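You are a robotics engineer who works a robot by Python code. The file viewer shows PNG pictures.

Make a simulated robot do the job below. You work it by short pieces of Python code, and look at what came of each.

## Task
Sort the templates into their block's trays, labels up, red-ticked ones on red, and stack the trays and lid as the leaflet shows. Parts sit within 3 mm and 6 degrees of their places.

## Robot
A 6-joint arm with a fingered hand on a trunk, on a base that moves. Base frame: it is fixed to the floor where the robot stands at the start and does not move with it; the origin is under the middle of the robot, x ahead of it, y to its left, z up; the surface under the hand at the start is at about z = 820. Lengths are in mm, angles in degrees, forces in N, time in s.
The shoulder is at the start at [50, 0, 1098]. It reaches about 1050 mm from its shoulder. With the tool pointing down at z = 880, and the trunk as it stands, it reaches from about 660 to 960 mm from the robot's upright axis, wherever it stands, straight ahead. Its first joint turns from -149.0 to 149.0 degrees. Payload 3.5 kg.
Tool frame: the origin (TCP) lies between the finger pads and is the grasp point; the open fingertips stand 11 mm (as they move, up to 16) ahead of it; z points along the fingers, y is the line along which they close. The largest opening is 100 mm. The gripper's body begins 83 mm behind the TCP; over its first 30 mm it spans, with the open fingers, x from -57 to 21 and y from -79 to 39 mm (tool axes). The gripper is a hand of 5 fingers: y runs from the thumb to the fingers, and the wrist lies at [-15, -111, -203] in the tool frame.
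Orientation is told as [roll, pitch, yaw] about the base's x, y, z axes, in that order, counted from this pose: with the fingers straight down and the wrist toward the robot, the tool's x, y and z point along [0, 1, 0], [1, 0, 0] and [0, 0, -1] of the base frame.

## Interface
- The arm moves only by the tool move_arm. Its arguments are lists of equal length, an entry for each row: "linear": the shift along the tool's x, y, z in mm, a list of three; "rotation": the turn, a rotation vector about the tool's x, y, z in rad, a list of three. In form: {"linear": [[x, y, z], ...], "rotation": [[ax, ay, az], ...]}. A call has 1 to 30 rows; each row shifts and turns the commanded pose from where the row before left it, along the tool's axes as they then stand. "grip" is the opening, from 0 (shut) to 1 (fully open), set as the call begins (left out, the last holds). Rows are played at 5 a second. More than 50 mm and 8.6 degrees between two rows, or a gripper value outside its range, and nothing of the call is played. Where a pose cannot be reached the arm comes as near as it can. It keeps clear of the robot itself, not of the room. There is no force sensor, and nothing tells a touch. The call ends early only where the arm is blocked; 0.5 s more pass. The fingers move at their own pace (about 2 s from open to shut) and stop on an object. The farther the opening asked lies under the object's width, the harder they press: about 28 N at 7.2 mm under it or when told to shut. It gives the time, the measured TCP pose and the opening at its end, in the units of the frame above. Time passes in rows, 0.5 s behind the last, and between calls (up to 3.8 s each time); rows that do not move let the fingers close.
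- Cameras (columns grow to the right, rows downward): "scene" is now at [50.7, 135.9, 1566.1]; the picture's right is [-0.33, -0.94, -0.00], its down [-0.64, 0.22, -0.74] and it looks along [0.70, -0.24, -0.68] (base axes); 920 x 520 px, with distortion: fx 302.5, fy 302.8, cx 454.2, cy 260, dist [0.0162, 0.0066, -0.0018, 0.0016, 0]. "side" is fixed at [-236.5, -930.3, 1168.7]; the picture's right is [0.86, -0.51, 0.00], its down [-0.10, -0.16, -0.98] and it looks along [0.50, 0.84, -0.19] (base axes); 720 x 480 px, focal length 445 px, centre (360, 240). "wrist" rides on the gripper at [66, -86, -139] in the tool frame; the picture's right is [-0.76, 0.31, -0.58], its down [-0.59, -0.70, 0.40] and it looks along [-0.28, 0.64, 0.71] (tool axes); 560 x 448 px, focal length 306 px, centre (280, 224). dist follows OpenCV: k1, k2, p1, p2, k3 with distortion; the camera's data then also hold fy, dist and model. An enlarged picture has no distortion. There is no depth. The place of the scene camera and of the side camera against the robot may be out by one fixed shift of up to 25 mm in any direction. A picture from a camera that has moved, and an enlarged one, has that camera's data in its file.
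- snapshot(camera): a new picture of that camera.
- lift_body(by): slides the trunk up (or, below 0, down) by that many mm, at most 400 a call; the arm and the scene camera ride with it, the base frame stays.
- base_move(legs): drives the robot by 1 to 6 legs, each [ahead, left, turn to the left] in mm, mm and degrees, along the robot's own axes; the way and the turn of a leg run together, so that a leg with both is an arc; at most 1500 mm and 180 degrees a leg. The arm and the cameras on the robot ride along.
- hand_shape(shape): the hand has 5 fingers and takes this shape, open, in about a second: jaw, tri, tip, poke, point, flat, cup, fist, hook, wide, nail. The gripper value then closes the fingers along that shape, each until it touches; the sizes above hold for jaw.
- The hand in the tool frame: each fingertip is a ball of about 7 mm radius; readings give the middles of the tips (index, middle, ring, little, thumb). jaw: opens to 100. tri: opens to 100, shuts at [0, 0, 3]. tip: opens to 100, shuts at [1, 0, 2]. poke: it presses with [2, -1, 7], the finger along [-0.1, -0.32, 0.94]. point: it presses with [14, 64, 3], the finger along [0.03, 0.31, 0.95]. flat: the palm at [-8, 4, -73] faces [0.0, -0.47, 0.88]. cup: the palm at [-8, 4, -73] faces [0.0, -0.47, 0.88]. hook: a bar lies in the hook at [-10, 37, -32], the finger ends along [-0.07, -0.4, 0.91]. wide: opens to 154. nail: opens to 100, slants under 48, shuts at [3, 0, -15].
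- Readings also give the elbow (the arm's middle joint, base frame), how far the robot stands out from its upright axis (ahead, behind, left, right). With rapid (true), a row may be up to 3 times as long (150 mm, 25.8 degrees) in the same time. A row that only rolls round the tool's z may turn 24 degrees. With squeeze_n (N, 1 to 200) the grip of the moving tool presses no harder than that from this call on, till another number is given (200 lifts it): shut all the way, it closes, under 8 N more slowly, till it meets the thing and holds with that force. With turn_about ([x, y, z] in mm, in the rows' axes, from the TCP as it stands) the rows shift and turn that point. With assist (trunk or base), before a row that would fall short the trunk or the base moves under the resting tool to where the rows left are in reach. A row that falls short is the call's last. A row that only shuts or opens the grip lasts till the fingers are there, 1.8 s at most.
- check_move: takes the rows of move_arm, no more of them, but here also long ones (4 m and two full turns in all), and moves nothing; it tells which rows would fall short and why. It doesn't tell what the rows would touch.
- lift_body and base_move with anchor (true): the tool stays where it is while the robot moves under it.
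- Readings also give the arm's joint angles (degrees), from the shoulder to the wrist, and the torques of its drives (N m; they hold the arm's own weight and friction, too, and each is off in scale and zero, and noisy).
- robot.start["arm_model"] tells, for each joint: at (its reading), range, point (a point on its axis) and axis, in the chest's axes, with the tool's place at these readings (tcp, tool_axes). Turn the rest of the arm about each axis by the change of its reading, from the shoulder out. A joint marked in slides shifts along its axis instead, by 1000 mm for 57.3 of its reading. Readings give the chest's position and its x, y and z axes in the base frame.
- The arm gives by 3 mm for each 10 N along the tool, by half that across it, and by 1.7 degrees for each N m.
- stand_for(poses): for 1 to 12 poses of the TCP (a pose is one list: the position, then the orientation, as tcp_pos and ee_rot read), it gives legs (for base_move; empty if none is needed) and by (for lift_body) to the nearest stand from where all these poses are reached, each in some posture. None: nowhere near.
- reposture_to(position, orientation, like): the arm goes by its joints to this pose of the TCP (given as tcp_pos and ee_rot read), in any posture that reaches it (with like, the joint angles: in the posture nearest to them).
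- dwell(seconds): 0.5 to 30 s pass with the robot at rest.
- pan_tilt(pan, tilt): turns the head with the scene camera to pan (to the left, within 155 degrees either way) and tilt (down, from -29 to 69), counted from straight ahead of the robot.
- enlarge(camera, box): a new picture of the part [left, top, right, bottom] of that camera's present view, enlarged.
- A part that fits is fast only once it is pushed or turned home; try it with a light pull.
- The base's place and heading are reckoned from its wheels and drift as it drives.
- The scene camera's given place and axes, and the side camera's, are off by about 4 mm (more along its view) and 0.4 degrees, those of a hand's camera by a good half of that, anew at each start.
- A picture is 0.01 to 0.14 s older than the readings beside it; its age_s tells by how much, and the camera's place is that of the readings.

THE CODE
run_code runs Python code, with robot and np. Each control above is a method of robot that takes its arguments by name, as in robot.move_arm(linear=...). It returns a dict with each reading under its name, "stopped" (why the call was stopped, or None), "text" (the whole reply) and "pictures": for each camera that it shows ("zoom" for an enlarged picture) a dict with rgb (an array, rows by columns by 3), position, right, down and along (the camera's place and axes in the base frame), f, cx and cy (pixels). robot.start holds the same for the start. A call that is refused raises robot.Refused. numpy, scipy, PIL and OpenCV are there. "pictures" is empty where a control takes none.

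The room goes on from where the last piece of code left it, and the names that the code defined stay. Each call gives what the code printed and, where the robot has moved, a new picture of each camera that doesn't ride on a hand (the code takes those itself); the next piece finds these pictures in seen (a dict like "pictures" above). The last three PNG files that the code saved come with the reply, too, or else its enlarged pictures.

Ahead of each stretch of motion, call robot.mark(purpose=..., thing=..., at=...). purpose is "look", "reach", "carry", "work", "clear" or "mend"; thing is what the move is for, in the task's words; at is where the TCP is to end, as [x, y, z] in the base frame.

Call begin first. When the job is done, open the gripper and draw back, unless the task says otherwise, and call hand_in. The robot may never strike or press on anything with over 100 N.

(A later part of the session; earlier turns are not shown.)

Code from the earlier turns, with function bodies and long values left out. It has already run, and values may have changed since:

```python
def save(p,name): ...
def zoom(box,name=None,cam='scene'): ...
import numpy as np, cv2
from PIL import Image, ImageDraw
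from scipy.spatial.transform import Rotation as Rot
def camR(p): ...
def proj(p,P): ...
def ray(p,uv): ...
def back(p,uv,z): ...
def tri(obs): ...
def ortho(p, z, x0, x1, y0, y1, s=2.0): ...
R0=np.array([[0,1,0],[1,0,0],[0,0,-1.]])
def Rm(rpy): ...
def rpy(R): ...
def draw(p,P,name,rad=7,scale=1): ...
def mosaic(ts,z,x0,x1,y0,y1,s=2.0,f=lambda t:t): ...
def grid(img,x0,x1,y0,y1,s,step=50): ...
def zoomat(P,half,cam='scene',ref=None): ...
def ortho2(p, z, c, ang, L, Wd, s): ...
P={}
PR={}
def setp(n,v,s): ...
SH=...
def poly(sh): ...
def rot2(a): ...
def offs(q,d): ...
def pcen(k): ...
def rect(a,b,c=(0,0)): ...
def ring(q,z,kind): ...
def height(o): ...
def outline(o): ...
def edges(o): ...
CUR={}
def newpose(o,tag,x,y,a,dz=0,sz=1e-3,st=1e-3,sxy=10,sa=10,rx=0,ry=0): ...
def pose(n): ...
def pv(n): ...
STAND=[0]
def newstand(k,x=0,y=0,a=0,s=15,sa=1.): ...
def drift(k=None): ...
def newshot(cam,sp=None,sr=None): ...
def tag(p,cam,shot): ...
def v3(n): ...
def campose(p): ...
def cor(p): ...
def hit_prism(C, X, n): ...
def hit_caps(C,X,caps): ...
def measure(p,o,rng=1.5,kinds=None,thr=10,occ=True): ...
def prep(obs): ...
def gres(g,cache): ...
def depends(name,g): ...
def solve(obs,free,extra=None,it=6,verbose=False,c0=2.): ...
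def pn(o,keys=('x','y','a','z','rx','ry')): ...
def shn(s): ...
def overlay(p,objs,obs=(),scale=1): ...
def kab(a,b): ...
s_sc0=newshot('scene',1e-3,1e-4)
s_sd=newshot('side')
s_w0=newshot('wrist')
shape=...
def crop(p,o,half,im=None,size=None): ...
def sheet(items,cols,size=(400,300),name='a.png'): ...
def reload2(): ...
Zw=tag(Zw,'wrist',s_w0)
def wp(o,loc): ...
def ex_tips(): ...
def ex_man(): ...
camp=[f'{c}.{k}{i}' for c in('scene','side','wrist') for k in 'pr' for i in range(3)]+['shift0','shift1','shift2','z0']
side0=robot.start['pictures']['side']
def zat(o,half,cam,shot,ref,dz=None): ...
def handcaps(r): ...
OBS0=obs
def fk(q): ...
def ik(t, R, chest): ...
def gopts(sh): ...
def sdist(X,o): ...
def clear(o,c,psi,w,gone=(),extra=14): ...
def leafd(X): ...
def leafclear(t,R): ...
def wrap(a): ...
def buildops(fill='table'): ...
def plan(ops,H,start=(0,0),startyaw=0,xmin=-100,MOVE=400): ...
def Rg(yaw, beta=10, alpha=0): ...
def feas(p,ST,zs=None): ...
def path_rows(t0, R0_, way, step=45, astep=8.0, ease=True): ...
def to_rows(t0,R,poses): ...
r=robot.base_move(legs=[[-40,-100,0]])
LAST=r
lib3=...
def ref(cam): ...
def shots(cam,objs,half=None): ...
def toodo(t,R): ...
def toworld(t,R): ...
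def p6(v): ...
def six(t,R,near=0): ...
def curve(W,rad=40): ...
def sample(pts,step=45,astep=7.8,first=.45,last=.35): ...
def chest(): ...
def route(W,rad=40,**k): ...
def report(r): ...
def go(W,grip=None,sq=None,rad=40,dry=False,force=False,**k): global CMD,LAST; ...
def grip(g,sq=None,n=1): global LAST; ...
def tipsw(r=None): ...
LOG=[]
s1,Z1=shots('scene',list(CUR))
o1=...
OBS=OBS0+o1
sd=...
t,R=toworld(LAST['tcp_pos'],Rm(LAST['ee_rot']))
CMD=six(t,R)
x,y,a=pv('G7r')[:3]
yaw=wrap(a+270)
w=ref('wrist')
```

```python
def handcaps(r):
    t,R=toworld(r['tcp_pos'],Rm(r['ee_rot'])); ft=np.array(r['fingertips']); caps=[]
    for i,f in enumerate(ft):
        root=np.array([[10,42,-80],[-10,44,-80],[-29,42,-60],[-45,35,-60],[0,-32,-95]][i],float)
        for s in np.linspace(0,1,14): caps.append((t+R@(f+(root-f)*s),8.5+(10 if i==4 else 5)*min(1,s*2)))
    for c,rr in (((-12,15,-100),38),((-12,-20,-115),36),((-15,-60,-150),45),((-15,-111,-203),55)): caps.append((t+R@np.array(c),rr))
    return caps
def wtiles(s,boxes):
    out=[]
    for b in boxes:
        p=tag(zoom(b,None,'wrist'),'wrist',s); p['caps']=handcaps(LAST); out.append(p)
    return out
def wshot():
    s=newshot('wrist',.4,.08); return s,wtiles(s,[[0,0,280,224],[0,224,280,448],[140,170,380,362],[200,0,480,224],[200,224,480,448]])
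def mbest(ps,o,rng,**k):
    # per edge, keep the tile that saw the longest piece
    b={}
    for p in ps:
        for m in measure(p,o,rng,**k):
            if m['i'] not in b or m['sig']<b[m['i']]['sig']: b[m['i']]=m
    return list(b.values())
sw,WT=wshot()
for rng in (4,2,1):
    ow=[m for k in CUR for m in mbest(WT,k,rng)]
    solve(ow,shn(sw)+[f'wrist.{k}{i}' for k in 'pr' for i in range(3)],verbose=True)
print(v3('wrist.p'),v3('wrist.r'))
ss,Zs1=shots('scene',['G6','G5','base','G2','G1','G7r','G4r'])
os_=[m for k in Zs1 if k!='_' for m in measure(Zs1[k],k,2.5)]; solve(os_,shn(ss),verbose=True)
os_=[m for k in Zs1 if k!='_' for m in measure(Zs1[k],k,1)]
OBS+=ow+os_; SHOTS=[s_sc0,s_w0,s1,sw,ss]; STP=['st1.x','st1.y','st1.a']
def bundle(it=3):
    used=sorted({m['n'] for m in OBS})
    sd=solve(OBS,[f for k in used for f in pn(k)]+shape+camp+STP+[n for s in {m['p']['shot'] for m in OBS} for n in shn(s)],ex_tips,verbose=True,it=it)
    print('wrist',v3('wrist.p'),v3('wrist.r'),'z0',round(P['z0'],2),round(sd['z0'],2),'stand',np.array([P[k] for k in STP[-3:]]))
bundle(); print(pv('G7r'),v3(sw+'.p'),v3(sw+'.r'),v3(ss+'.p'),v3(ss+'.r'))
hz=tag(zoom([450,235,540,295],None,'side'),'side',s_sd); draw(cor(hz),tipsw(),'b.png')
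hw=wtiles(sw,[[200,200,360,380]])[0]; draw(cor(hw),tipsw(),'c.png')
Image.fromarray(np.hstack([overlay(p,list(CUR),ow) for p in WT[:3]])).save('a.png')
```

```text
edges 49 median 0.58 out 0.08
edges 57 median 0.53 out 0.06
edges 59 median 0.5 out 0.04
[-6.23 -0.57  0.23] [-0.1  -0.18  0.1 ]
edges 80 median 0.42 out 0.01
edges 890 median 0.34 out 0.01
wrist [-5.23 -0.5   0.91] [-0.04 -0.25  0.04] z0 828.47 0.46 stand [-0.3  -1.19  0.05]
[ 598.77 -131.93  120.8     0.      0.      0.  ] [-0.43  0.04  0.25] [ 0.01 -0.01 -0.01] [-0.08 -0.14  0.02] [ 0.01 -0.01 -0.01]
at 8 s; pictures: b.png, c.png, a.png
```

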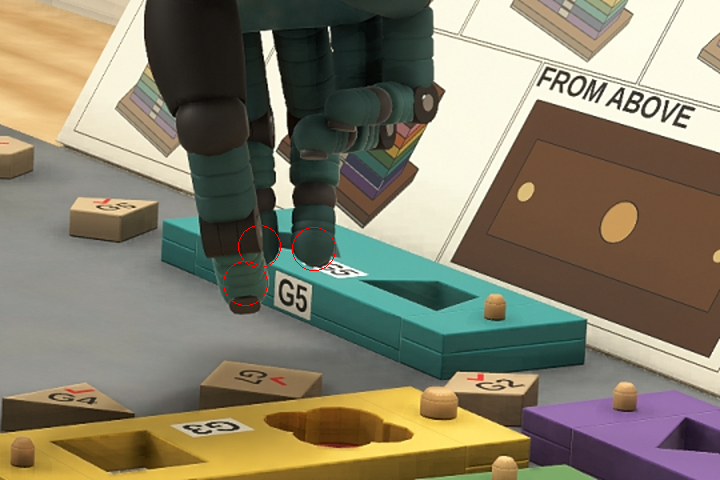

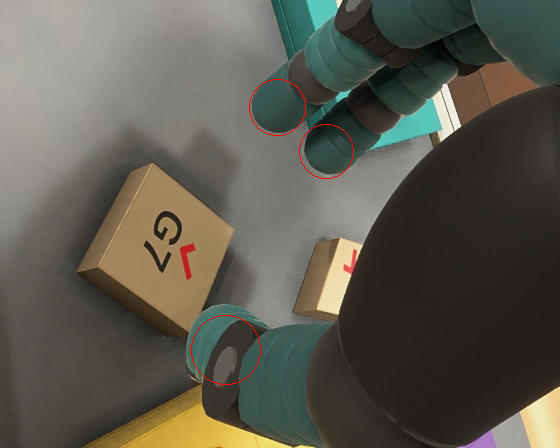

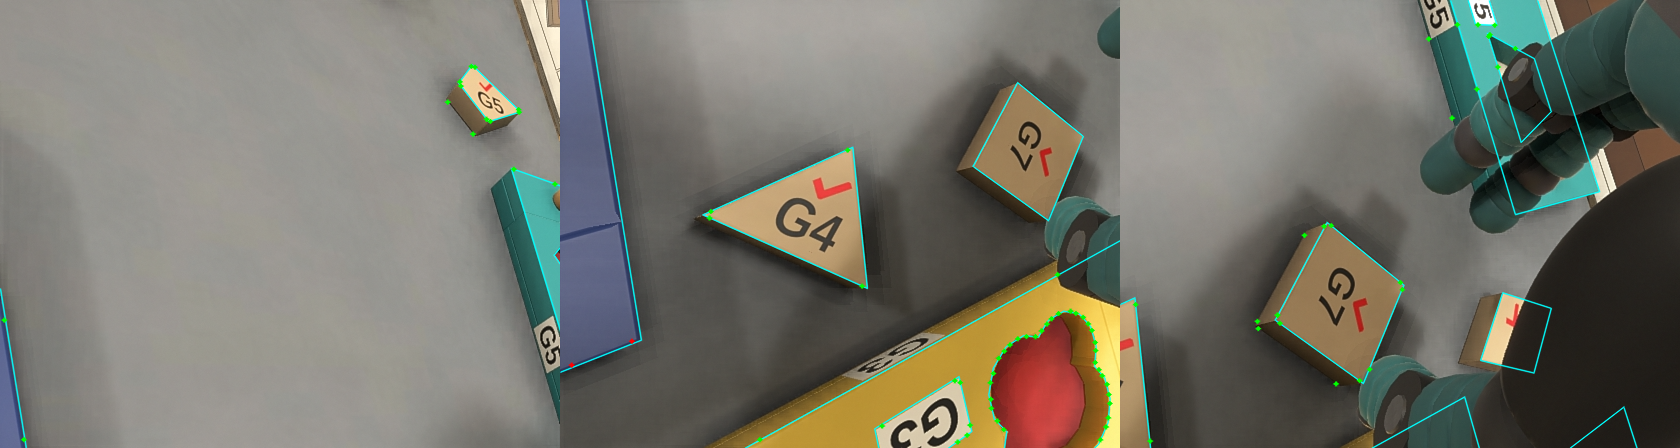

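```python
ERR=np.array([0,-.3,1.0,.1,.1,-.1])
x,y,a=pv('G7r')[:3]; yaw=wrap(a+270)
go([np.array([x,y,P['z0']+12.3,yaw,3,-.5])-ERR],step=25)
print(tipsw()-[0,0,P['z0']])
grip(0,8); print(tipsw()-[0,0,P['z0']])
sw,WT=wshot()
hz=tag(zoom([450,250,540,310],None,'side'),'side',s_sd); draw(cor(hz),tipsw(),'b.png')
Image.fromarray(overlay(WT[2],['G7r'],[],1.5)).save('a.png')
```

```text
3 rows r 511..528 j6 -46..-45 j7 -59..-56 leaflet 125
 at [ 599.52 -131.83  840.7    30.65    3.3    -0.4 ] err [ 0.75 -0.21  0.93 -0.05  0.4   0.  ] open 42.6 stopped None chest z 1202.1 t 9.1
[[ 620.37 -109.29    8.02]
 [ 628.65 -125.22    8.05]
 [ 573.94 -147.86    9.46]]
 at [ 597.32 -132.03  841.     30.55    3.     -0.4 ] err [-1.45 -0.41  1.23 -0.15  0.1  -0.  ] open 25.2 stopped None chest z 1201.9 t 10.8
 tips [[9.3, 16.3, 4.1], [-9.2, 15.8, 2.9], [-1.1, -26.0, 4.0]]
[[ 606.77 -115.92    8.06]
 [ 615.69 -132.03   10.22]
 [ 575.62 -146.36    8.41]]
at 11 s; pictures: scene, side, b.png, a.png
```

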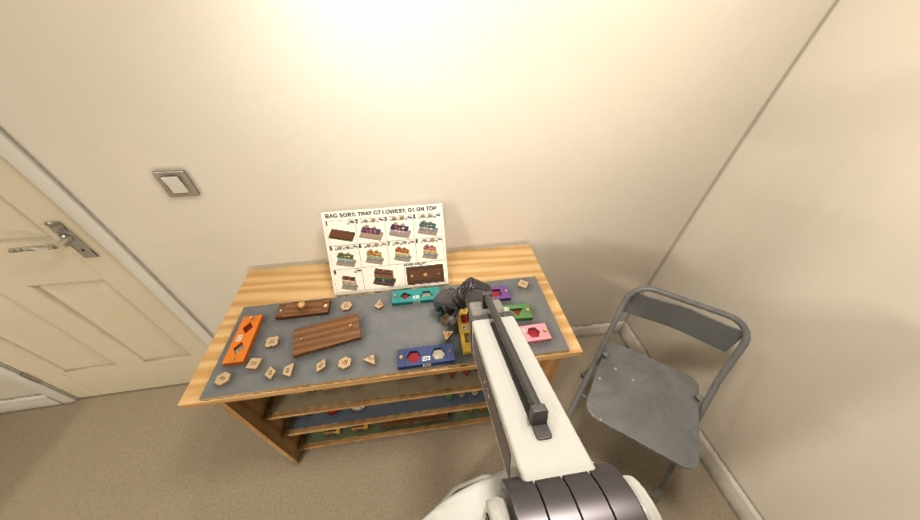

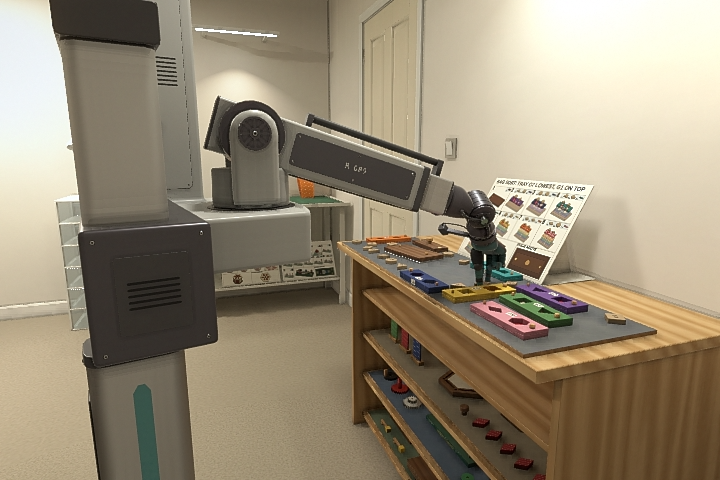

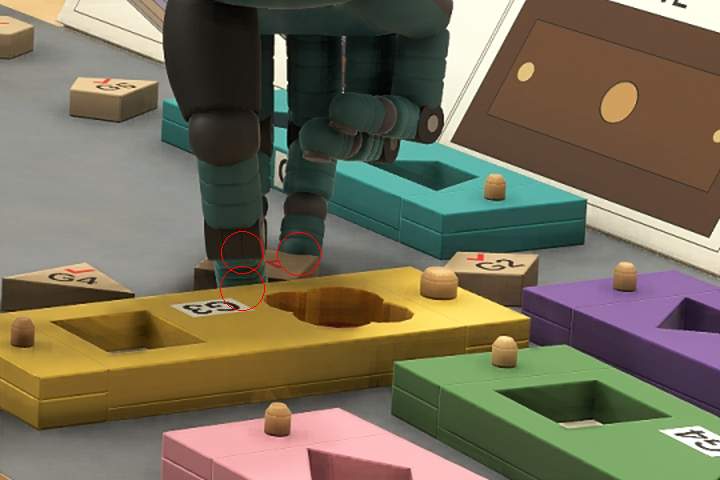

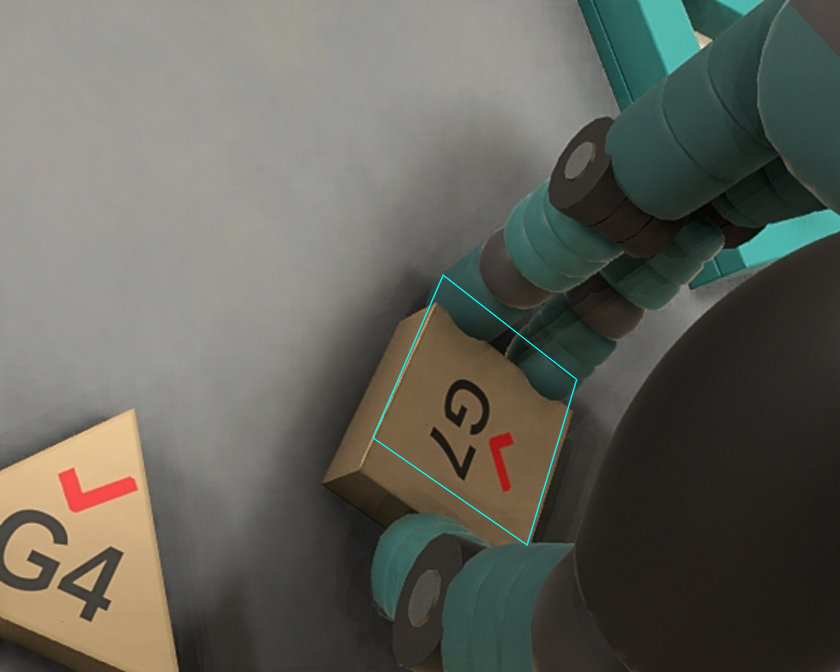

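```python
lib4=r'''
NT=[0]
def setpose(o,R,t,sxy=3,sa=5,sz=1,st=3):
    NT[0]+=1; a=np.degrees(np.arctan2(R[1,0]-R[0,1],R[0,0]+R[1,1]))
    rv=np.degrees(Rot.from_matrix(R@Rot.from_euler('z',-a,degrees=True).as_matrix()).as_rotvec())
    return newpose(o,str(NT[0]),t[0],t[1],a,t[2]-P['z0'],sz,st,sxy,sa,rv[0],rv[1])
def tooltrue(p,r=None):
    r=r or LAST; t,R=toworld(r['tcp_pos'],Rm(r['ee_rot'])); R1,c1=campose(p)
    sv={n:P[n] for n in shn(p['shot'])}
    for n in sv: P[n]=0
    R0_,c0=campose(p); P.update(sv); M=R1.T@R0_
    return c1+M@(t-c0),M@R
def near(X,d,ex=()): return [k for k in CUR if k not in ex and np.hypot(*(pv(k)[:2]-X[:2]))<d and k not in HIDDEN]
HIDDEN=set()
def wfit(o,statics=None,rngs=(3,1.5,.8),tiles=None,also=(),pic='a.png',okinds=None,extra_obs=None,show=2):
    global WT,sw
    if tiles is None: sw,WT=wshot()
    st=near(CMD,260,[o]+list(also)) if statics is None else statics
    for rng in rngs:
        ob=[m for k in st for m in mbest(WT,k,min(rng,2.))]+[m for k in also for m in mbest(WT,k,min(rng,2.))]
        oo=mbest(WT,o,rng,kinds=okinds) if o else []
        ex=extra_obs(rng) if extra_obs else []
        fr=shn(sw)+(pn(o) if o else [])+[f for k in also for f in pn(k)]+[n for s in {m['p']['shot'] for m in ex} for n in shn(s)]
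        sd=solve(ob+oo+ex,fr)
    bad=sum(abs(m['res']).max()>4 for m in oo)
    print(' static edges',len(ob),'bad',sum(abs(m['res']).max()>4 for m in ob),'shot',v3(sw+'.p'),v3(sw+'.r'))
    if o: print(' ',o,'edges',len(oo),'bad',bad,pv(o),'sd',np.array([sd.get(n,0) for n in pn(o)]))
    if pic: Image.fromarray(overlay(WT[show],([o] if o else [])+st+list(also),ob+oo,1.25)).save(pic)
    return ob,oo
def inhand(o):
    global HELD
    t,R=tooltrue(WT[0]); Ro,to=pose(o); HELD=(o,R.T@Ro,R.T@(to-t)); print('  in hand',HELD[2]); return HELD
def predict(**k):
    o,Rr,tr=HELD; t,R=toworld(LAST['tcp_pos'],Rm(LAST['ee_rot'])); return setpose(o,R@Rr,t+R@tr,**k)
def tool_for(Ro,to,nearyaw):
    o,Rr,tr=HELD; R=Ro@Rr.T; return six(to-R@tr,R,nearyaw)
def Rz(a): return Rot.from_euler('z',a,degrees=True).as_matrix()
def pocket(o,s,dz):
    R,t=pose(o[:2]); return R@Rz(s),t+R@np.r_[pcen(o),P['th']+dz]
def offset(o,Rt,tt):
    Ro,to=pose(o); q=np.c_[outline(o),np.zeros(len(outline(o)))]; d=(q@Ro.T+to)-(q@Rt.T+tt)
    rv=np.degrees(Rot.from_matrix(Ro@Rt.T).as_rotvec())
    print('  off',to-tt,'rot',rv,'worst corner xy',np.linalg.norm(d[:,:2],axis=1).max().round(2),'z',d[:,2].min().round(2),d[:,2].max().round(2))
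def corrected(o,Rt,tt):
    Ro,to=pose(o); t,R=tooltrue(WT[0]); M=Rt@Ro.T
    return CMD+six(tt+M@(t-to),M@R,CMD[3])-six(t,R,CMD[3])
'''
open('lib4.py','w').write(lib4); exec(lib4)
R,t=pose('G7r'); T=tipsw(); c=((T[0]+T[1])/2+T[2])/2
setpose('G7r',R,np.r_[c[:2],t[2]],sz=.5,st=2)
ob,oo=wfit('G7r',tiles=WT); inhand('G7r')
```

```text
static edges 45 bad 2 shot [-0.28 -0.55  1.71] [-0.08 -0.01  0.15]
  G7r edges 4 bad 0 [ 594.62 -134.53  119.25    0.03   -0.34    0.18] sd [0.44 0.28 0.45 0.5  0.9  0.82]
  in hand [-0.2  -5.33 11.46]
at 11 s; pictures: a.png
```

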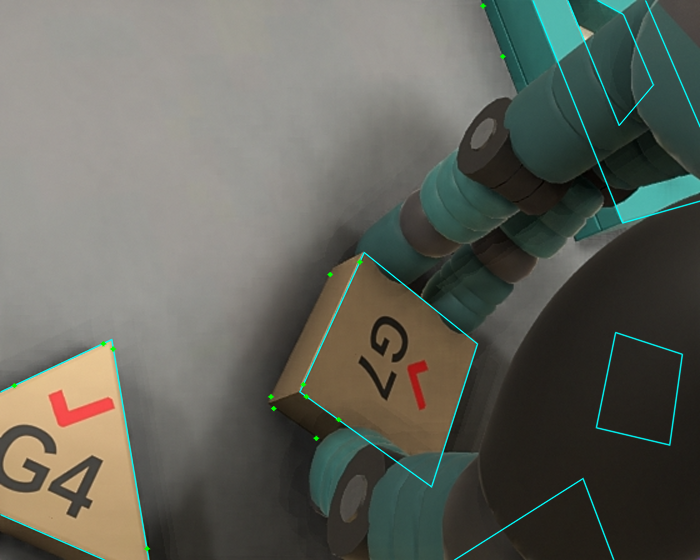

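```python
def camintool(p,r):
    R=Rm(r['ee_rot']); return R.T@(p['position']-r['tcp_pos']),p['R']@R
print(camintool(Zw,robot.start),camintool(WT[0],LAST),camintool(hw,LOG[0][1]))
def handcaps(r):
    t,R=toworld(r['tcp_pos'],Rm(r['ee_rot'])); ft=np.array(r['fingertips']); caps=[]
    for i,f in enumerate(ft):
        if i==4: pts=[f,f+[0,-9,-19],(f+[0,-9,-19])*.5+np.array([0,-40,-95])*.5,np.array([0,-36,-95.])]; rad=[7,9,12,14]
        elif i<2: pts=[f,f+[0,9,-14],f*.4+np.array([f[0],50,-60])*.6,np.array([f[0],42,-80.])]; rad=[6,7,9,10]
        else: pts=[f,np.array([f[0],40,-60.])]; rad=[7,9]
        for a,b,ra,rb in zip(pts,pts[1:],rad,rad[1:]):
            for s in np.linspace(0,1,6): caps.append((t+R@(a+(b-a)*s),ra+(rb-ra)*s))
    for c,rr in (((-12,15,-100),32),((-15,-20,-120),30),((-15,-60,-150),40),((-15,-111,-203),55)): caps.append((t+R@np.array(c),rr))
    return caps
p=tag(ref('wrist'),'wrist',sw); q=cor(p); U,Vv=np.meshgrid(np.arange(560)+.5,np.arange(448)+.5); d=ray(q,np.c_[U.ravel(),Vv.ravel()])
mk=hit_caps(q['position'],q['position']+d*400,handcaps(LAST)).reshape(448,560)
im=p['rgb'].astype(np.uint8).copy(); im[mk]=(im[mk]*.6+[100,0,0]).astype(np.uint8); Image.fromarray(im).resize((840,672)).save('a.png')
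```

```text
(array([  65.3,  -85.6, -138.5]), array([[-0.76,  0.31, -0.58],
       [-0.59, -0.7 ,  0.4 ],
       [-0.28,  0.64,  0.71]])) (array([  65.47,  -85.13, -141.02]), array([[-0.76,  0.31, -0.58],
       [-0.59, -0.7 ,  0.4 ],
       [-0.28,  0.64,  0.71]])) (array([  65.8 ,  -83.86, -140.72]), array([[-0.76,  0.31, -0.58],
       [-0.59, -0.7 ,  0.4 ],
       [-0.28,  0.64,  0.71]]))
at 11 s; pictures: a.png
```

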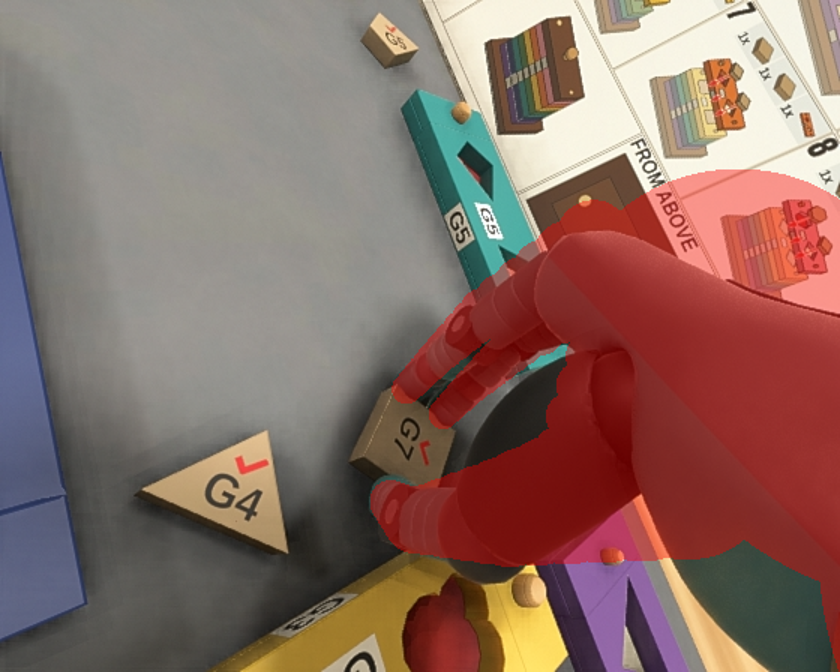

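```python
CTp=np.array([65.8,-85.7,-139.2])
Ms=[camintool(Zw,robot.start)[1],camintool(WT[0],LAST)[1],camintool(hw,LOG[0][1])[1]]
CTR=Rot.from_matrix([M for M in Ms]).mean().as_matrix(); print([np.degrees(Rot.from_matrix(M@CTR.T).as_rotvec()) for M in Ms])
def handcaps(r):
    t,R=toworld(r['tcp_pos'],Rm(r['ee_rot'])); ft=np.array(r['fingertips']); caps=[]
    for i,f in enumerate(ft):
        if i==4: pts=[f,f+[0,-9,-19],(f+[0,-9,-19])*.5+np.array([0,-30,-95])*.5,np.array([0,-25,-95.])]; rad=[7.5,9,15,16]
        elif i<2: pts=[f,f+[0,9,-14],f*.4+np.array([f[0],50,-60])*.6,np.array([f[0],42,-80.])]; rad=[6.5,7,9,10]
        else: pts=[f,np.array([f[0],40,-60.])]; rad=[7,9]
        for a,b,ra,rb in zip(pts,pts[1:],rad,rad[1:]):
            for s in np.linspace(0,1,6): caps.append((t+R@(a+(b-a)*s),ra+(rb-ra)*s))
    for c,rr in (((-12,10,-100),30),((-5,-12,-78),17),((-5,-20,-60),14),((-10,-35,-120),28),((-15,-60,-150),40),((-15,-111,-203),55)): caps.append((t+R@np.array(c),rr))
    return caps
def wtiles(s,boxes):
    out=[]
    for b in boxes:
        p=tag(zoom(b,None,'wrist'),'wrist',s)
        R2=p['R'].T@CTR; t2=p['position']-R2@CTp; R1=Rm(LAST['ee_rot']); t1=np.array(LAST['tcp_pos'])
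        R=Rot.from_matrix([R1,R2]).mean().as_matrix(); t=(t1+t2)/2
        p['raw']=(t1,R1,t2,R2); p['cmd']=CMD.copy(); p['tool']=(t,R); p['position']=t+R@CTp; p['R']=CTR@R.T
        p['caps']=handcaps(LAST); out.append(p)
    return out
def wshot():
    s=newshot('wrist',.8,.12); return s,wtiles(s,[[0,0,280,224],[0,224,280,448],[150,185,370,361],[200,0,480,224],[200,224,480,448]])
def tooltrue(p):
    D,d=drift(p['stand']); t=D@p['tool'][0]+d; R=D@p['tool'][1]; R1,c1=campose(p)
    sv={n:P[n] for n in shn(p['shot'])}
    for n in sv: P[n]=0
    R0_,c0=campose(p); P.update(sv); M=R1.T@R0_
    return c1+M@(t-c0),M@R
def shots(cam,objs,half=None):
    s=newshot(cam,*{'scene':(.8,.12),'side':(1e-3,1e-4)}[cam]); rf=ref(cam); out={}
    for o in objs: out[o]=zat(o,half or (25 if o.split('@')[0] in SH else 85),cam,s,rf)
    out['_']=tag(rf,cam,s); return s,out
for s in {m['p']['shot'] for m in OBS}-{s_sd}:
    for n in shn(s): PR[n]=(0,1. if '.p' in n else .14)
def wstat():
    p=WT[0]; v=six(*tooltrue(p),CMD[3]); print('  true-cmd',v-CMD,'| read-cmd',six(*toworld(*p['raw'][:2]),CMD[3])-CMD,'| cam-cmd',six(*toworld(*p['raw'][2:]),CMD[3])-CMD); return v-CMD
ob,oo=wfit('G7r'); OBS+=ob; bundle(); ob,oo=wfit('G7r',tiles=WT); wstat(); inhand('G7r')
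```

```text
[array([-0.07, -0.05,  0.01]), array([ 0.04,  0.04, -0.09]), array([0.03, 0.01, 0.08])]
 static edges 47 bad 2 shot [ 0.24 -0.89  1.43] [-0.1  -0.05  0.12]
  G7r edges 6 bad 0 [ 594.73 -134.46  119.41   -0.04   -0.19   -0.03] sd [0.35 0.12 0.19 0.39 0.4  0.32]
edges 937 median 0.35 out 0.01
wrist [-4.9   0.11  1.22] [-0.11 -0.25  0.1 ] z0 828.4 0.46 stand [-0.28 -0.89  0.11]
 static edges 47 bad 2 shot [-0.1  -0.33  0.72] [-0.05 -0.06  0.08]
  G7r edges 6 bad 0 [ 594.37 -134.64  119.52   -0.14   -0.3    -0.09] sd [0.34 0.1  0.19 0.37 0.35 0.33]
  true-cmd [-0.33  0.9   1.81 -0.07  0.14 -0.04] | read-cmd [-1.3   0.46  1.23 -0.09  0.1   0.  ] | cam-cmd [-0.86  0.52  2.94 -0.17  0.02  0.02]
  in hand [-0.58 -5.59 13.33]
at 11 s; pictures: a.png
```

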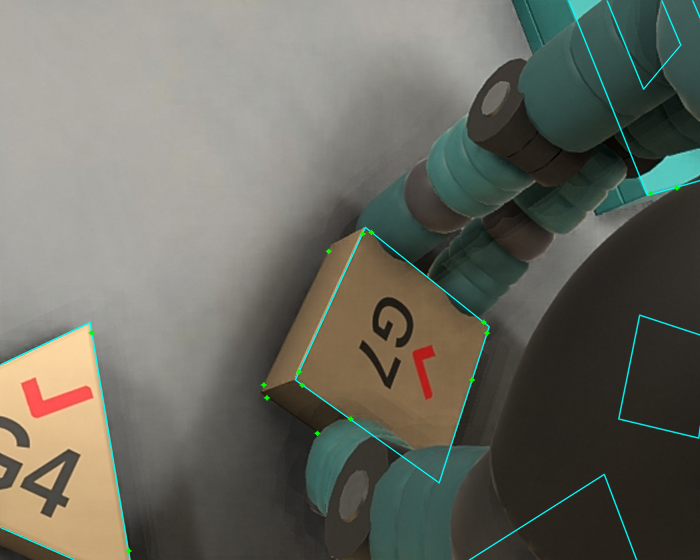

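```python
ERR=np.array([-.1,.4,1.5,0,.15,-.05])
def carry(o,Rt,tt,nearyaw,h=62,via=(),purpose='carry',name=None,**k):
    v=tool_for(Rt,tt,nearyaw)-ERR; up=CMD.copy(); up[2]=max(CMD[2]+20,P['z0']+h+13); ov=v.copy(); ov[2]=max(up[2],v[2]+20)
    robot.mark(purpose=purpose,thing=name or NAME(o),at=toodo(v[:3],np.eye(3))[0].round(1).tolist())
    return go([up]+list(via)+[ov,v],rad=35,**k)
def NAME(o): return (('red-ticked ' if o[2]=='r' else 'plain ')+o[:2]+' template') if o in SH else 'lid' if o=='lid' else 'tray '+o
Rt,tt=pocket('G7r',0,6)
carry('G7r',Rt,tt,-10)
predict(sxy=1.5,sa=2,sz=1,st=2); ob,oo=wfit('G7r'); wstat(); offset('G7r',Rt,tt); inhand('G7r'); print(LAST['fingertips'])
```

```text
9 rows r 514..581 j6 -50..-40 j7 -58..-19 leaflet 121
 at [ 643.04 -331.88  861.2    -9.99    2.6    -0.5 ] err [ 1.4   2.66 -1.11  0.12  0.02 -0.04] open 25.8 stopped None chest z 1202.6 t 13.0
 static edges 20 bad 1 shot [ 0.13 -0.16 -0.73] [0.22 0.06 0.07]
  G7r edges 6 bad 0 [ 638.03 -331.61   78.43   19.66   -0.11   -0.19] sd [0.32 0.36 0.21 0.52 0.35 0.45]
  true-cmd [ 1.43  2.85 -0.79  0.09  0.05  0.2 ] | read-cmd [ 1.4   2.66 -1.11  0.12  0.02 -0.04] | cam-cmd [ 3.28  2.79 -1.27  0.18 -0.07 -0.01]
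  off [ 2.09  2.77 -2.41] rot [-0.11 -0.19 -0.35] worst corner xy 3.6 z -2.49 -2.33
  in hand [-0.18 -5.04 13.46]
[[9.5, 16.7, 3.6], [-7.8, 16.0, 4.1], [-22.9, -19.2, -53.3], [-31.1, -17.1, -62.1], [-0.5, -26.0, 3.3]]
at 13 s; pictures: scene, side, a.png
```

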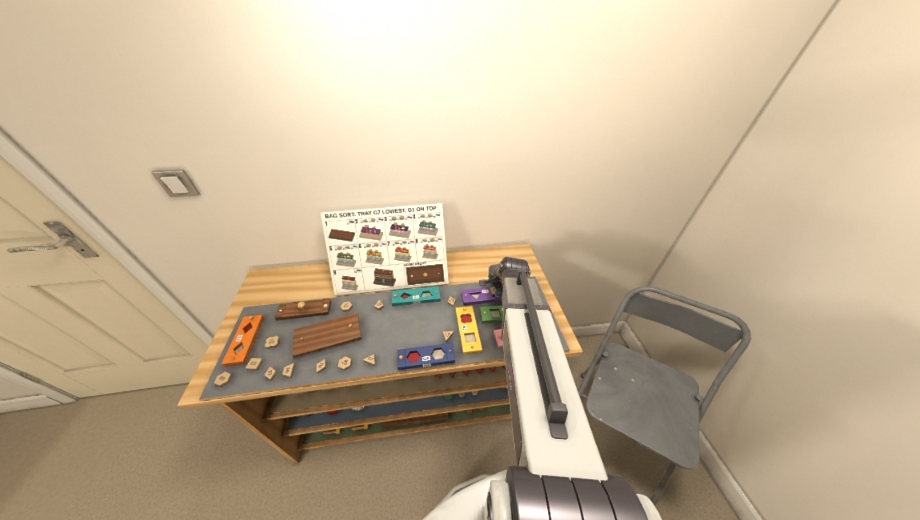

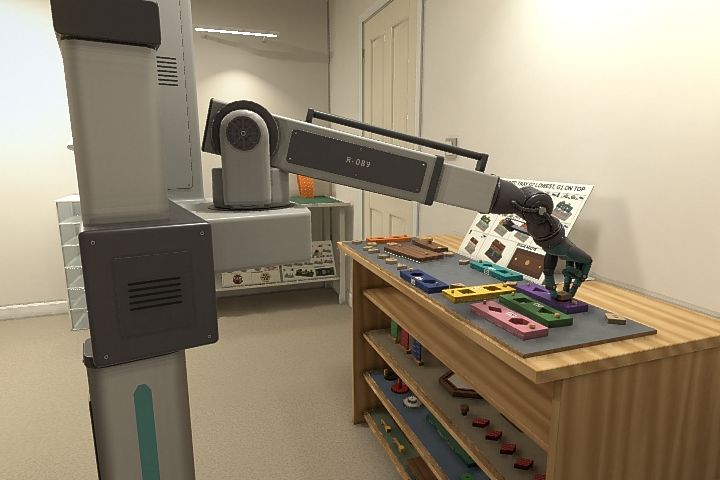

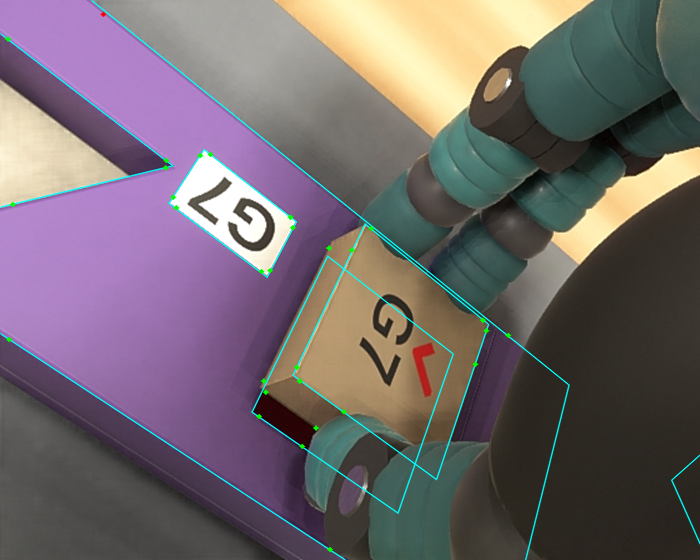

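```python
def sideobs(o,others=()):
    p=zat(o,25 if o in SH else 70,'side',s_sd,side0); p['caps']=handcaps(LAST)
    def f(rng): return measure(p,o,min(rng,1.5))+[m for k in others for m in measure(p,k,min(rng,1.5))]
    f.p=p; return f
f=sideobs('G7r'); ob,oo=wfit('G7r',tiles=WT,extra_obs=f); offset('G7r',Rt,tt); inhand('G7r')
sheet([(f.p,'G7r',50,['G7r','G7'],f(1))],1,(700,400),'b.png')
Rt,tt=pocket('G7r',0,1.5); v=corrected('G7r',Rt,tt); print(v-CMD)
go([v]); predict(sxy=1.5,sa=2,sz=1,st=1); f=sideobs('G7r'); ob,oo=wfit('G7r',extra_obs=f); wstat(); offset('G7r',Rt,tt); inhand('G7r')
```

```text
static edges 20 bad 1 shot [ 0.15 -0.16 -0.74] [0.22 0.06 0.07]
  G7r edges 6 bad 0 [ 637.92 -331.44   78.38   19.87    0.16   -0.18] sd [0.1  0.08 0.19 0.07 0.2  0.21]
  off [ 1.98  2.94 -2.2 ] rot [ 0.16 -0.18 -0.39] worst corner xy 3.69 z -2.3 -2.11
  in hand [-0.04 -5.18 13.25]
[-1.93 -2.87 -2.32  0.4   0.19  0.15]
1 rows r 581..581 j6 -39..-39 j7 -20..-20 leaflet 157
 at [ 640.74 -333.69  860.1    -9.99    2.6    -0.6 ] err [ 1.04  3.72  0.1  -0.28 -0.17 -0.29] open 25.8 stopped None chest z 1202.6 t 13.5
 static edges 22 bad 1 shot [ 1.19 -0.49  0.61] [0.16 0.06 0.11]
  G7r edges 6 bad 0 [ 636.19 -334.01   78.54   18.75    0.05   -0.19] sd [0.1  0.08 0.19 0.07 0.2  0.2 ]
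  true-cmd [ 1.65  3.06  0.26 -0.29 -0.08 -0.05] | read-cmd [ 1.04  3.72  0.1  -0.28 -0.17 -0.29] | cam-cmd [ 1.26  4.47 -0.2  -0.31 -0.15 -0.18]
  off [0.25 0.36 1.18] rot [ 0.05 -0.19 -0.24] worst corner xy 0.53 z 1.11 1.26
  in hand [ 0.04 -5.23 13.08]
at 14 s; pictures: scene, side, b.png, a.png
```

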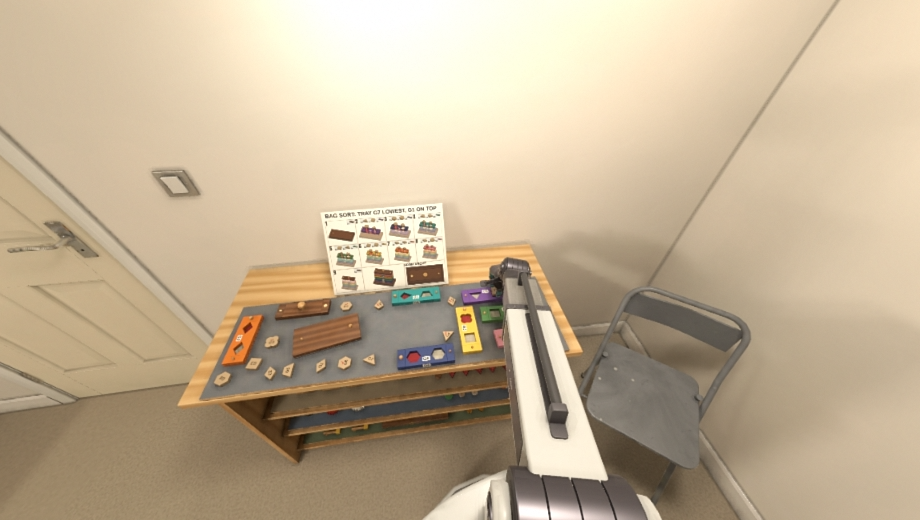

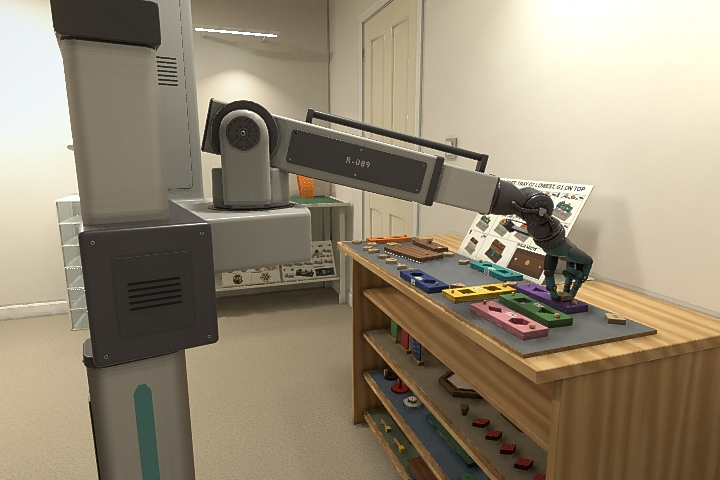

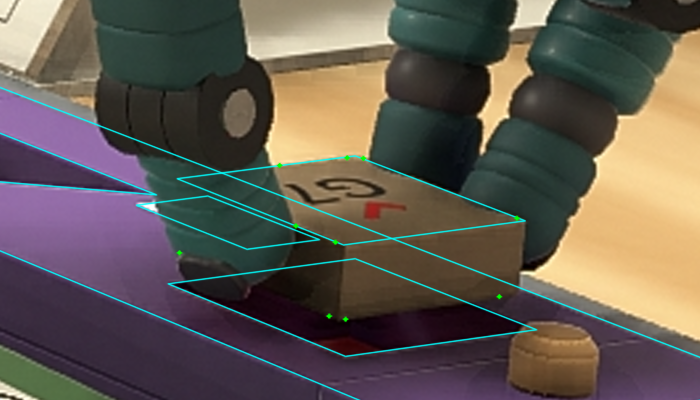

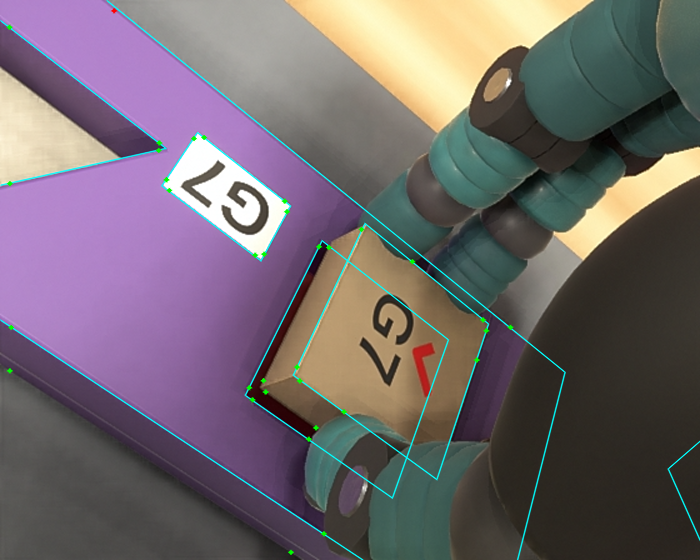

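```python
Rt,tt=pocket('G7r',0,-2.5); v=corrected('G7r',Rt,tt); print(v-CMD)
go([v]); predict(sxy=1.5,sa=2,sz=1,st=1); f=sideobs('G7r'); ob,oo=wfit('G7r',extra_obs=f,pic=None); wstat(); offset('G7r',Rt,tt)
robot.mark(purpose='clear',thing=NAME('G7r'),at=CMD[:3].tolist())
grip(42)
Rt,tt=pocket('G7r',0,-11.5); setpose('G7r',Rt,tt,1,2,1.5,2); f=sideobs('G7r'); ob,oo=wfit('G7r',extra_obs=f,okinds=['top']); wstat(); offset('G7r',Rt,tt); save(f.p,'b.png')
```

```text
[-0.2  -0.33 -5.2   0.24  0.08  0.18]
1 rows r 583..583 j6 -39..-39 j7 -20..-20 leaflet 156
 at [ 641.15 -335.89  857.5    -9.49    3.1    -0.4 ] err [ 1.64  1.85  2.7  -0.02  0.25 -0.27] open 26.2 stopped None chest z 1202.4 t 14.1
 static edges 23 bad 1 shot [ 0.3   0.17 -0.17] [0.19 0.06 0.08]
  G7r edges 6 bad 0 [ 635.59 -335.3    78.44   16.18   -0.56   -0.13] sd [0.1  0.09 0.2  0.07 0.2  0.21]
  true-cmd [ 1.06  2.23  3.   -0.06  0.33 -0.09] | read-cmd [ 1.64  1.85  2.7  -0.02  0.25 -0.27] | cam-cmd [ 1.91  3.35  3.22 -0.03  0.26 -0.3 ]
  off [-0.35 -0.92  2.6 ] rot [-0.56 -0.14 -0.34] worst corner xy 1.1 z 2.39 2.82
 at [ 642.55 -335.98  857.3    -9.49    3.1    -0.4 ] err [ 3.04  1.76  2.5  -0.02  0.25 -0.27] open 49.4 stopped None chest z 1202.2 t 15.6
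 tips [[9.5, 28.2, 4.6], [-8.6, 27.7, 4.6], [0.0, -32.9, 1.8]]
 static edges 21 bad 1 shot [0.24 0.29 0.49] [0.16 0.13 0.09]
  G7r edges 4 bad 0 [ 636.27 -334.86   78.45    4.25   -0.21    0.39] sd [0.08 0.07 0.17 0.06 0.18 0.17]
  true-cmd [ 1.56  1.73  0.63 -0.03  0.34  0.01] | read-cmd [ 3.04  1.76  2.5  -0.02  0.25 -0.27] | cam-cmd [ 0.9   2.63  0.   -0.07  0.4  -0.18]
  off [ 0.33 -0.48 -0.33] rot [-0.21  0.39 -0.33] worst corner xy 0.71 z -0.5 -0.15
at 16 s; pictures: scene, side, a.png, b.png
```

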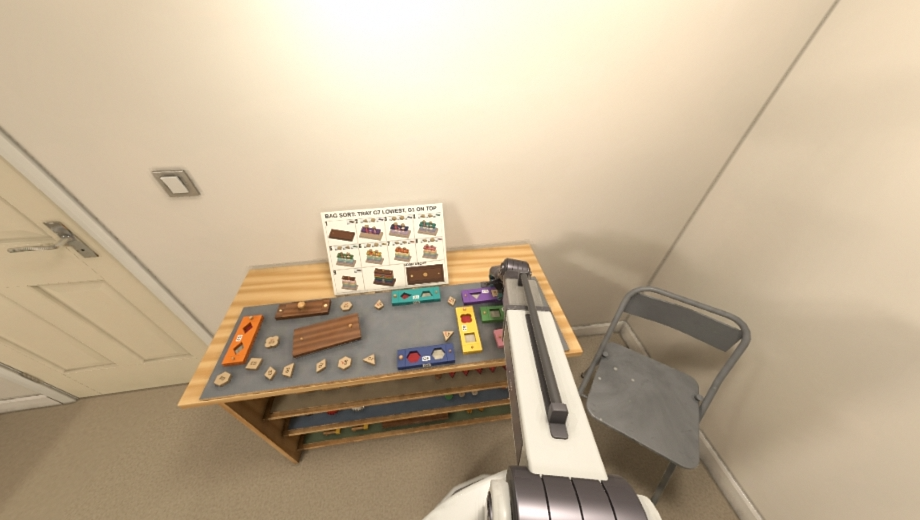

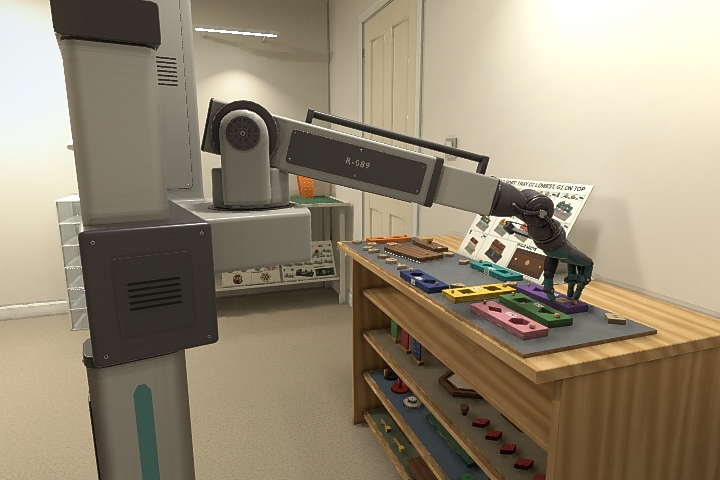

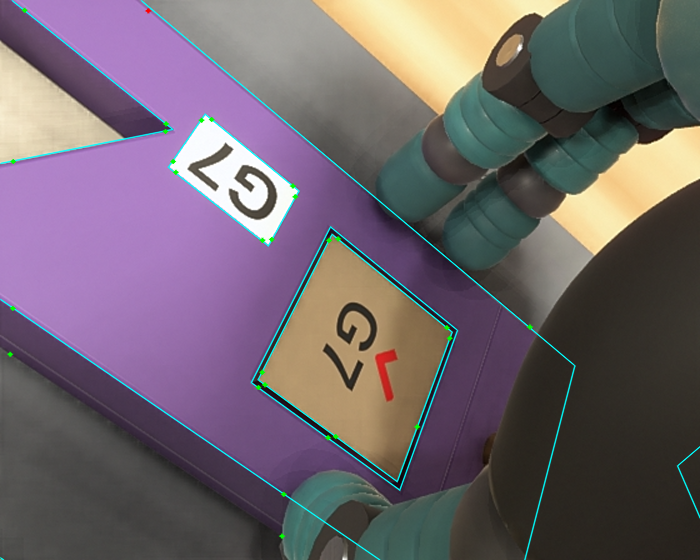

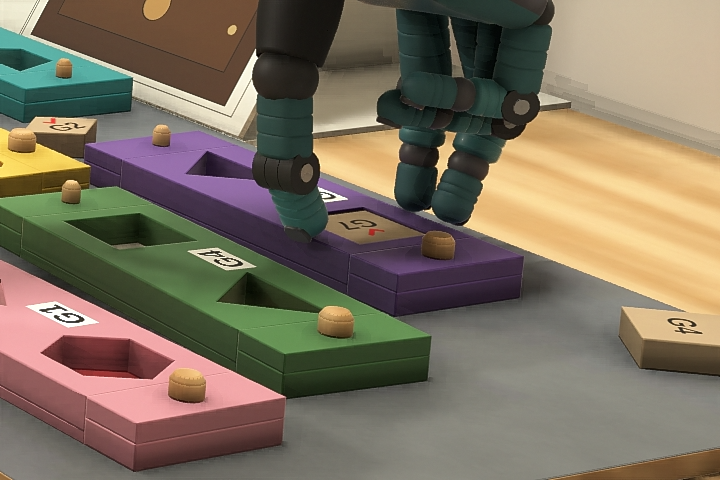

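```python
def seat(o):
    # tie a template to its tray and take it out of the scene model
    R,t=pose(o[:2]); Ro,to=pose(o); INTRAY[o]=(R.T@Ro,R.T@(to-t)); del CUR[o]
INTRAY={}; seat('G7r')
def contact(q,x,r=6.5):
    q=q.astype(np.float32)
    for y in np.arange(45,-20,-.05):
        if -cv2.pointPolygonTest(q,(float(x),float(y)),True)<r: return y
    return -99
def graspfor(o,g,lat=None,tg=3.5):
    # returns TCP (x,y), yaw and opening for closing direction g in the part's frame
    gs=gopts(SH[o]); g0,c,w,nm=min(gs,key=lambda e:abs(wrap(e[0]-g)))
    ey=rot2(g0)@[1,0]; ex=rot2(g0)@[0,1]; q=poly(SH[o]); Q=np.c_[q@ex,q@ey]; x0=c@ex
    if nm=='nest': x0=min(x0+np.arange(-4,4,.1),key=lambda x:abs(contact(Q,x+9)-contact(Q,x-9)))
    if lat is not None: x0=lat
    yt=-contact(Q*[1,-1],x0,8); yf=max(contact(Q,x0+9,8),contact(Q,x0-9,8))
    W=(yf+9.5)-(yt-tg)-15.5; y0=yt-tg+W/2+8.4
    x,y,a=pv(o)[:3]; return np.array([x,y])+rot2(a)@(ex*x0+ey*y0),wrap(a+g0),W
def settle(n): return n
_route=route
def route(W,rad=40,hold=0,**k):
    S,ok,info=_route(W,rad,**k); return np.vstack([S]+[S[-1:]]*hold),ok,info
def reach(o,g,via=(),h=62,hov=16,W=None,beta=3,alpha=-.5,dry=False,nearyaw=None,**k):
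    global GR
    c,yaw,W0=graspfor(o,g,**k); W=W or W0; GR=(o,g,k,beta,alpha)
    if nearyaw is not None: yaw=nearyaw+wrap(yaw-nearyaw)
    v=np.r_[c,P['z0']+12.0+hov,yaw,beta,alpha]-ERR; up=CMD.copy(); up[2]=max(CMD[2]+30,P['z0']+h+13); ov=v.copy(); ov[2]=P['z0']+h+13
    print('grasp',c,yaw,'opening',round(W,1))
    if not dry: robot.mark(purpose='reach',thing=NAME(o),at=toodo(np.r_[c,P['z0']+12],np.eye(3))[0].round(1).tolist())
    return go([up]+list(via)+[ov,v],grip=W,rad=35,hold=1,dry=dry)
ERR=np.array([1.,1.5,1.,0,.2,-.05])
reach('G7w',217)
setpose('G7w',*pose('G7w'),1,1,1e-3,1e-3); ob,oo=wfit('G7w'); wstat(); print(LAST['fingertips']); print(tipsw())
```

```text
grasp [529.55 134.12] 86.32425132734699 opening 41.7
16 rows r 503..579 j6 -68..-41 j7 -88..-20 leaflet 124
 at [531.57 132.21 853.9   86.41   2.7   -0.2 ] err [ 3.02 -0.41 -1.5   0.08 -0.1   0.25] open 42.8 stopped None chest z 1202.8 t 20.0
 static edges 22 bad 0 shot [-1.26 -1.06 -0.53] [ 0.04 -0.04  0.07]
  G7w edges 4 bad 0 [ 525.64  128.12 -130.37    0.      0.      0.  ] sd [0.11 0.08 0.14 0.   0.   0.  ]
  true-cmd [ 1.43  0.17 -1.51  0.1   0.06  0.23] | read-cmd [ 3.02 -0.41 -1.5   0.08 -0.1   0.25] | cam-cmd [ 2.95  0.63 -1.62  0.11  0.05  0.16]
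[[9.5, 28.2, 4.6], [-9.2, 28.0, 4.0], [-23.3, -16.8, -40.4], [-33.8, -15.9, -48.8], [0.7, -29.1, 3.9]]
[[524.08 160.95 848.96]
 [542.68 159.58 850.44]
 [529.23 103.21 849.87]]
at 20 s; pictures: scene, side, a.png
```

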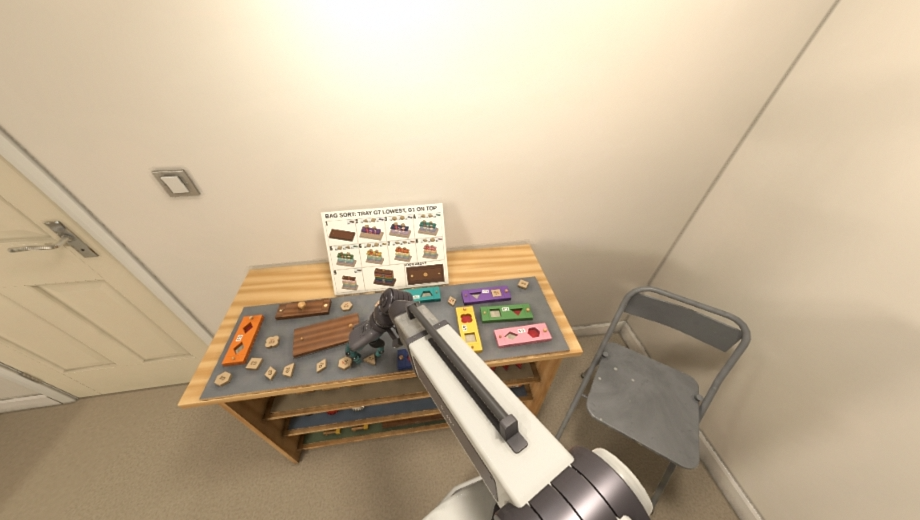

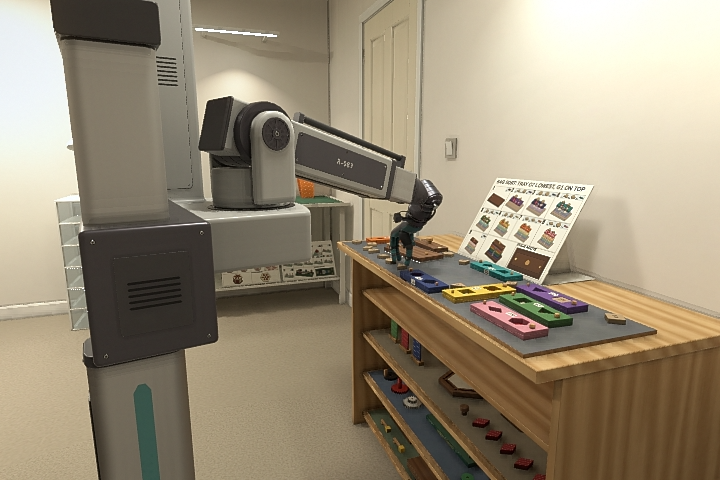

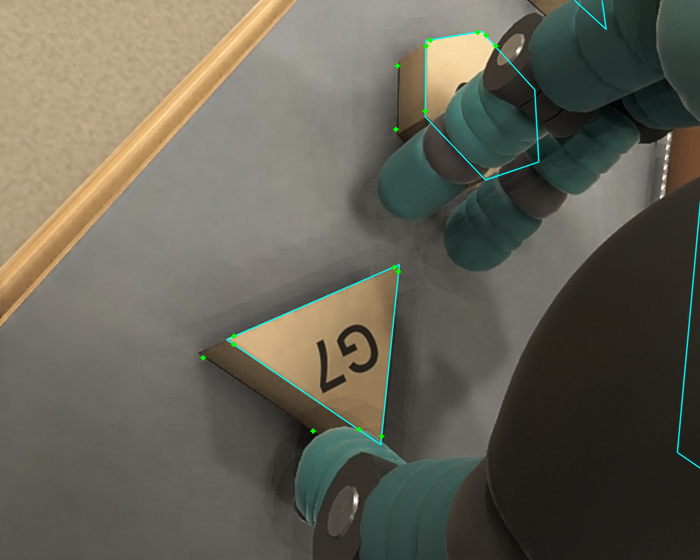

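```python
def descend(dz=12.0,lag=.8):
    o,g,k,beta,alpha=GR; c,yaw,W=graspfor(o,g,**k); cur=six(*tooltrue(WT[0]),CMD[3])
    v=CMD+np.r_[c,P['z0']+dz-lag,cur[3]+wrap(yaw-cur[3]),beta,alpha]-cur; print('step',v-CMD)
    go([v],step=20,hold=1); ob,oo=wfit(None,statics=near(CMD,260)); wstat()
    cur=six(*tooltrue(WT[0]),CMD[3]); print('  to grasp',cur[:2]-c,'height',round(cur[2]-P['z0'],2)); return ob
OBS+=ob
ob=descend()
```

```text
step [ -0.21   1.61 -14.29   0.05   0.14  -0.28]
2 rows r 551..552 j6 -65..-64 j7 -89..-89 leaflet 243
 at [529.76 133.4  842.    86.51   3.    -0.5 ] err [ 1.43 -0.83  0.89  0.13  0.06  0.23] open 43.0 stopped None chest z 1202.9 t 20.8
 static edges 21 bad 0 shot [-0.61 -1.17  0.81] [ 0.06 -0.05 -0.09]
  true-cmd [0.65 1.1  0.41 0.08 0.13 0.17] | read-cmd [ 1.43 -0.83  0.89  0.13  0.06  0.23] | cam-cmd [1.2  0.86 0.9  0.27 0.2  0.15]
  to grasp [-0.78  0.93] height 13.12
at 21 s; pictures: scene, side, a.png
```

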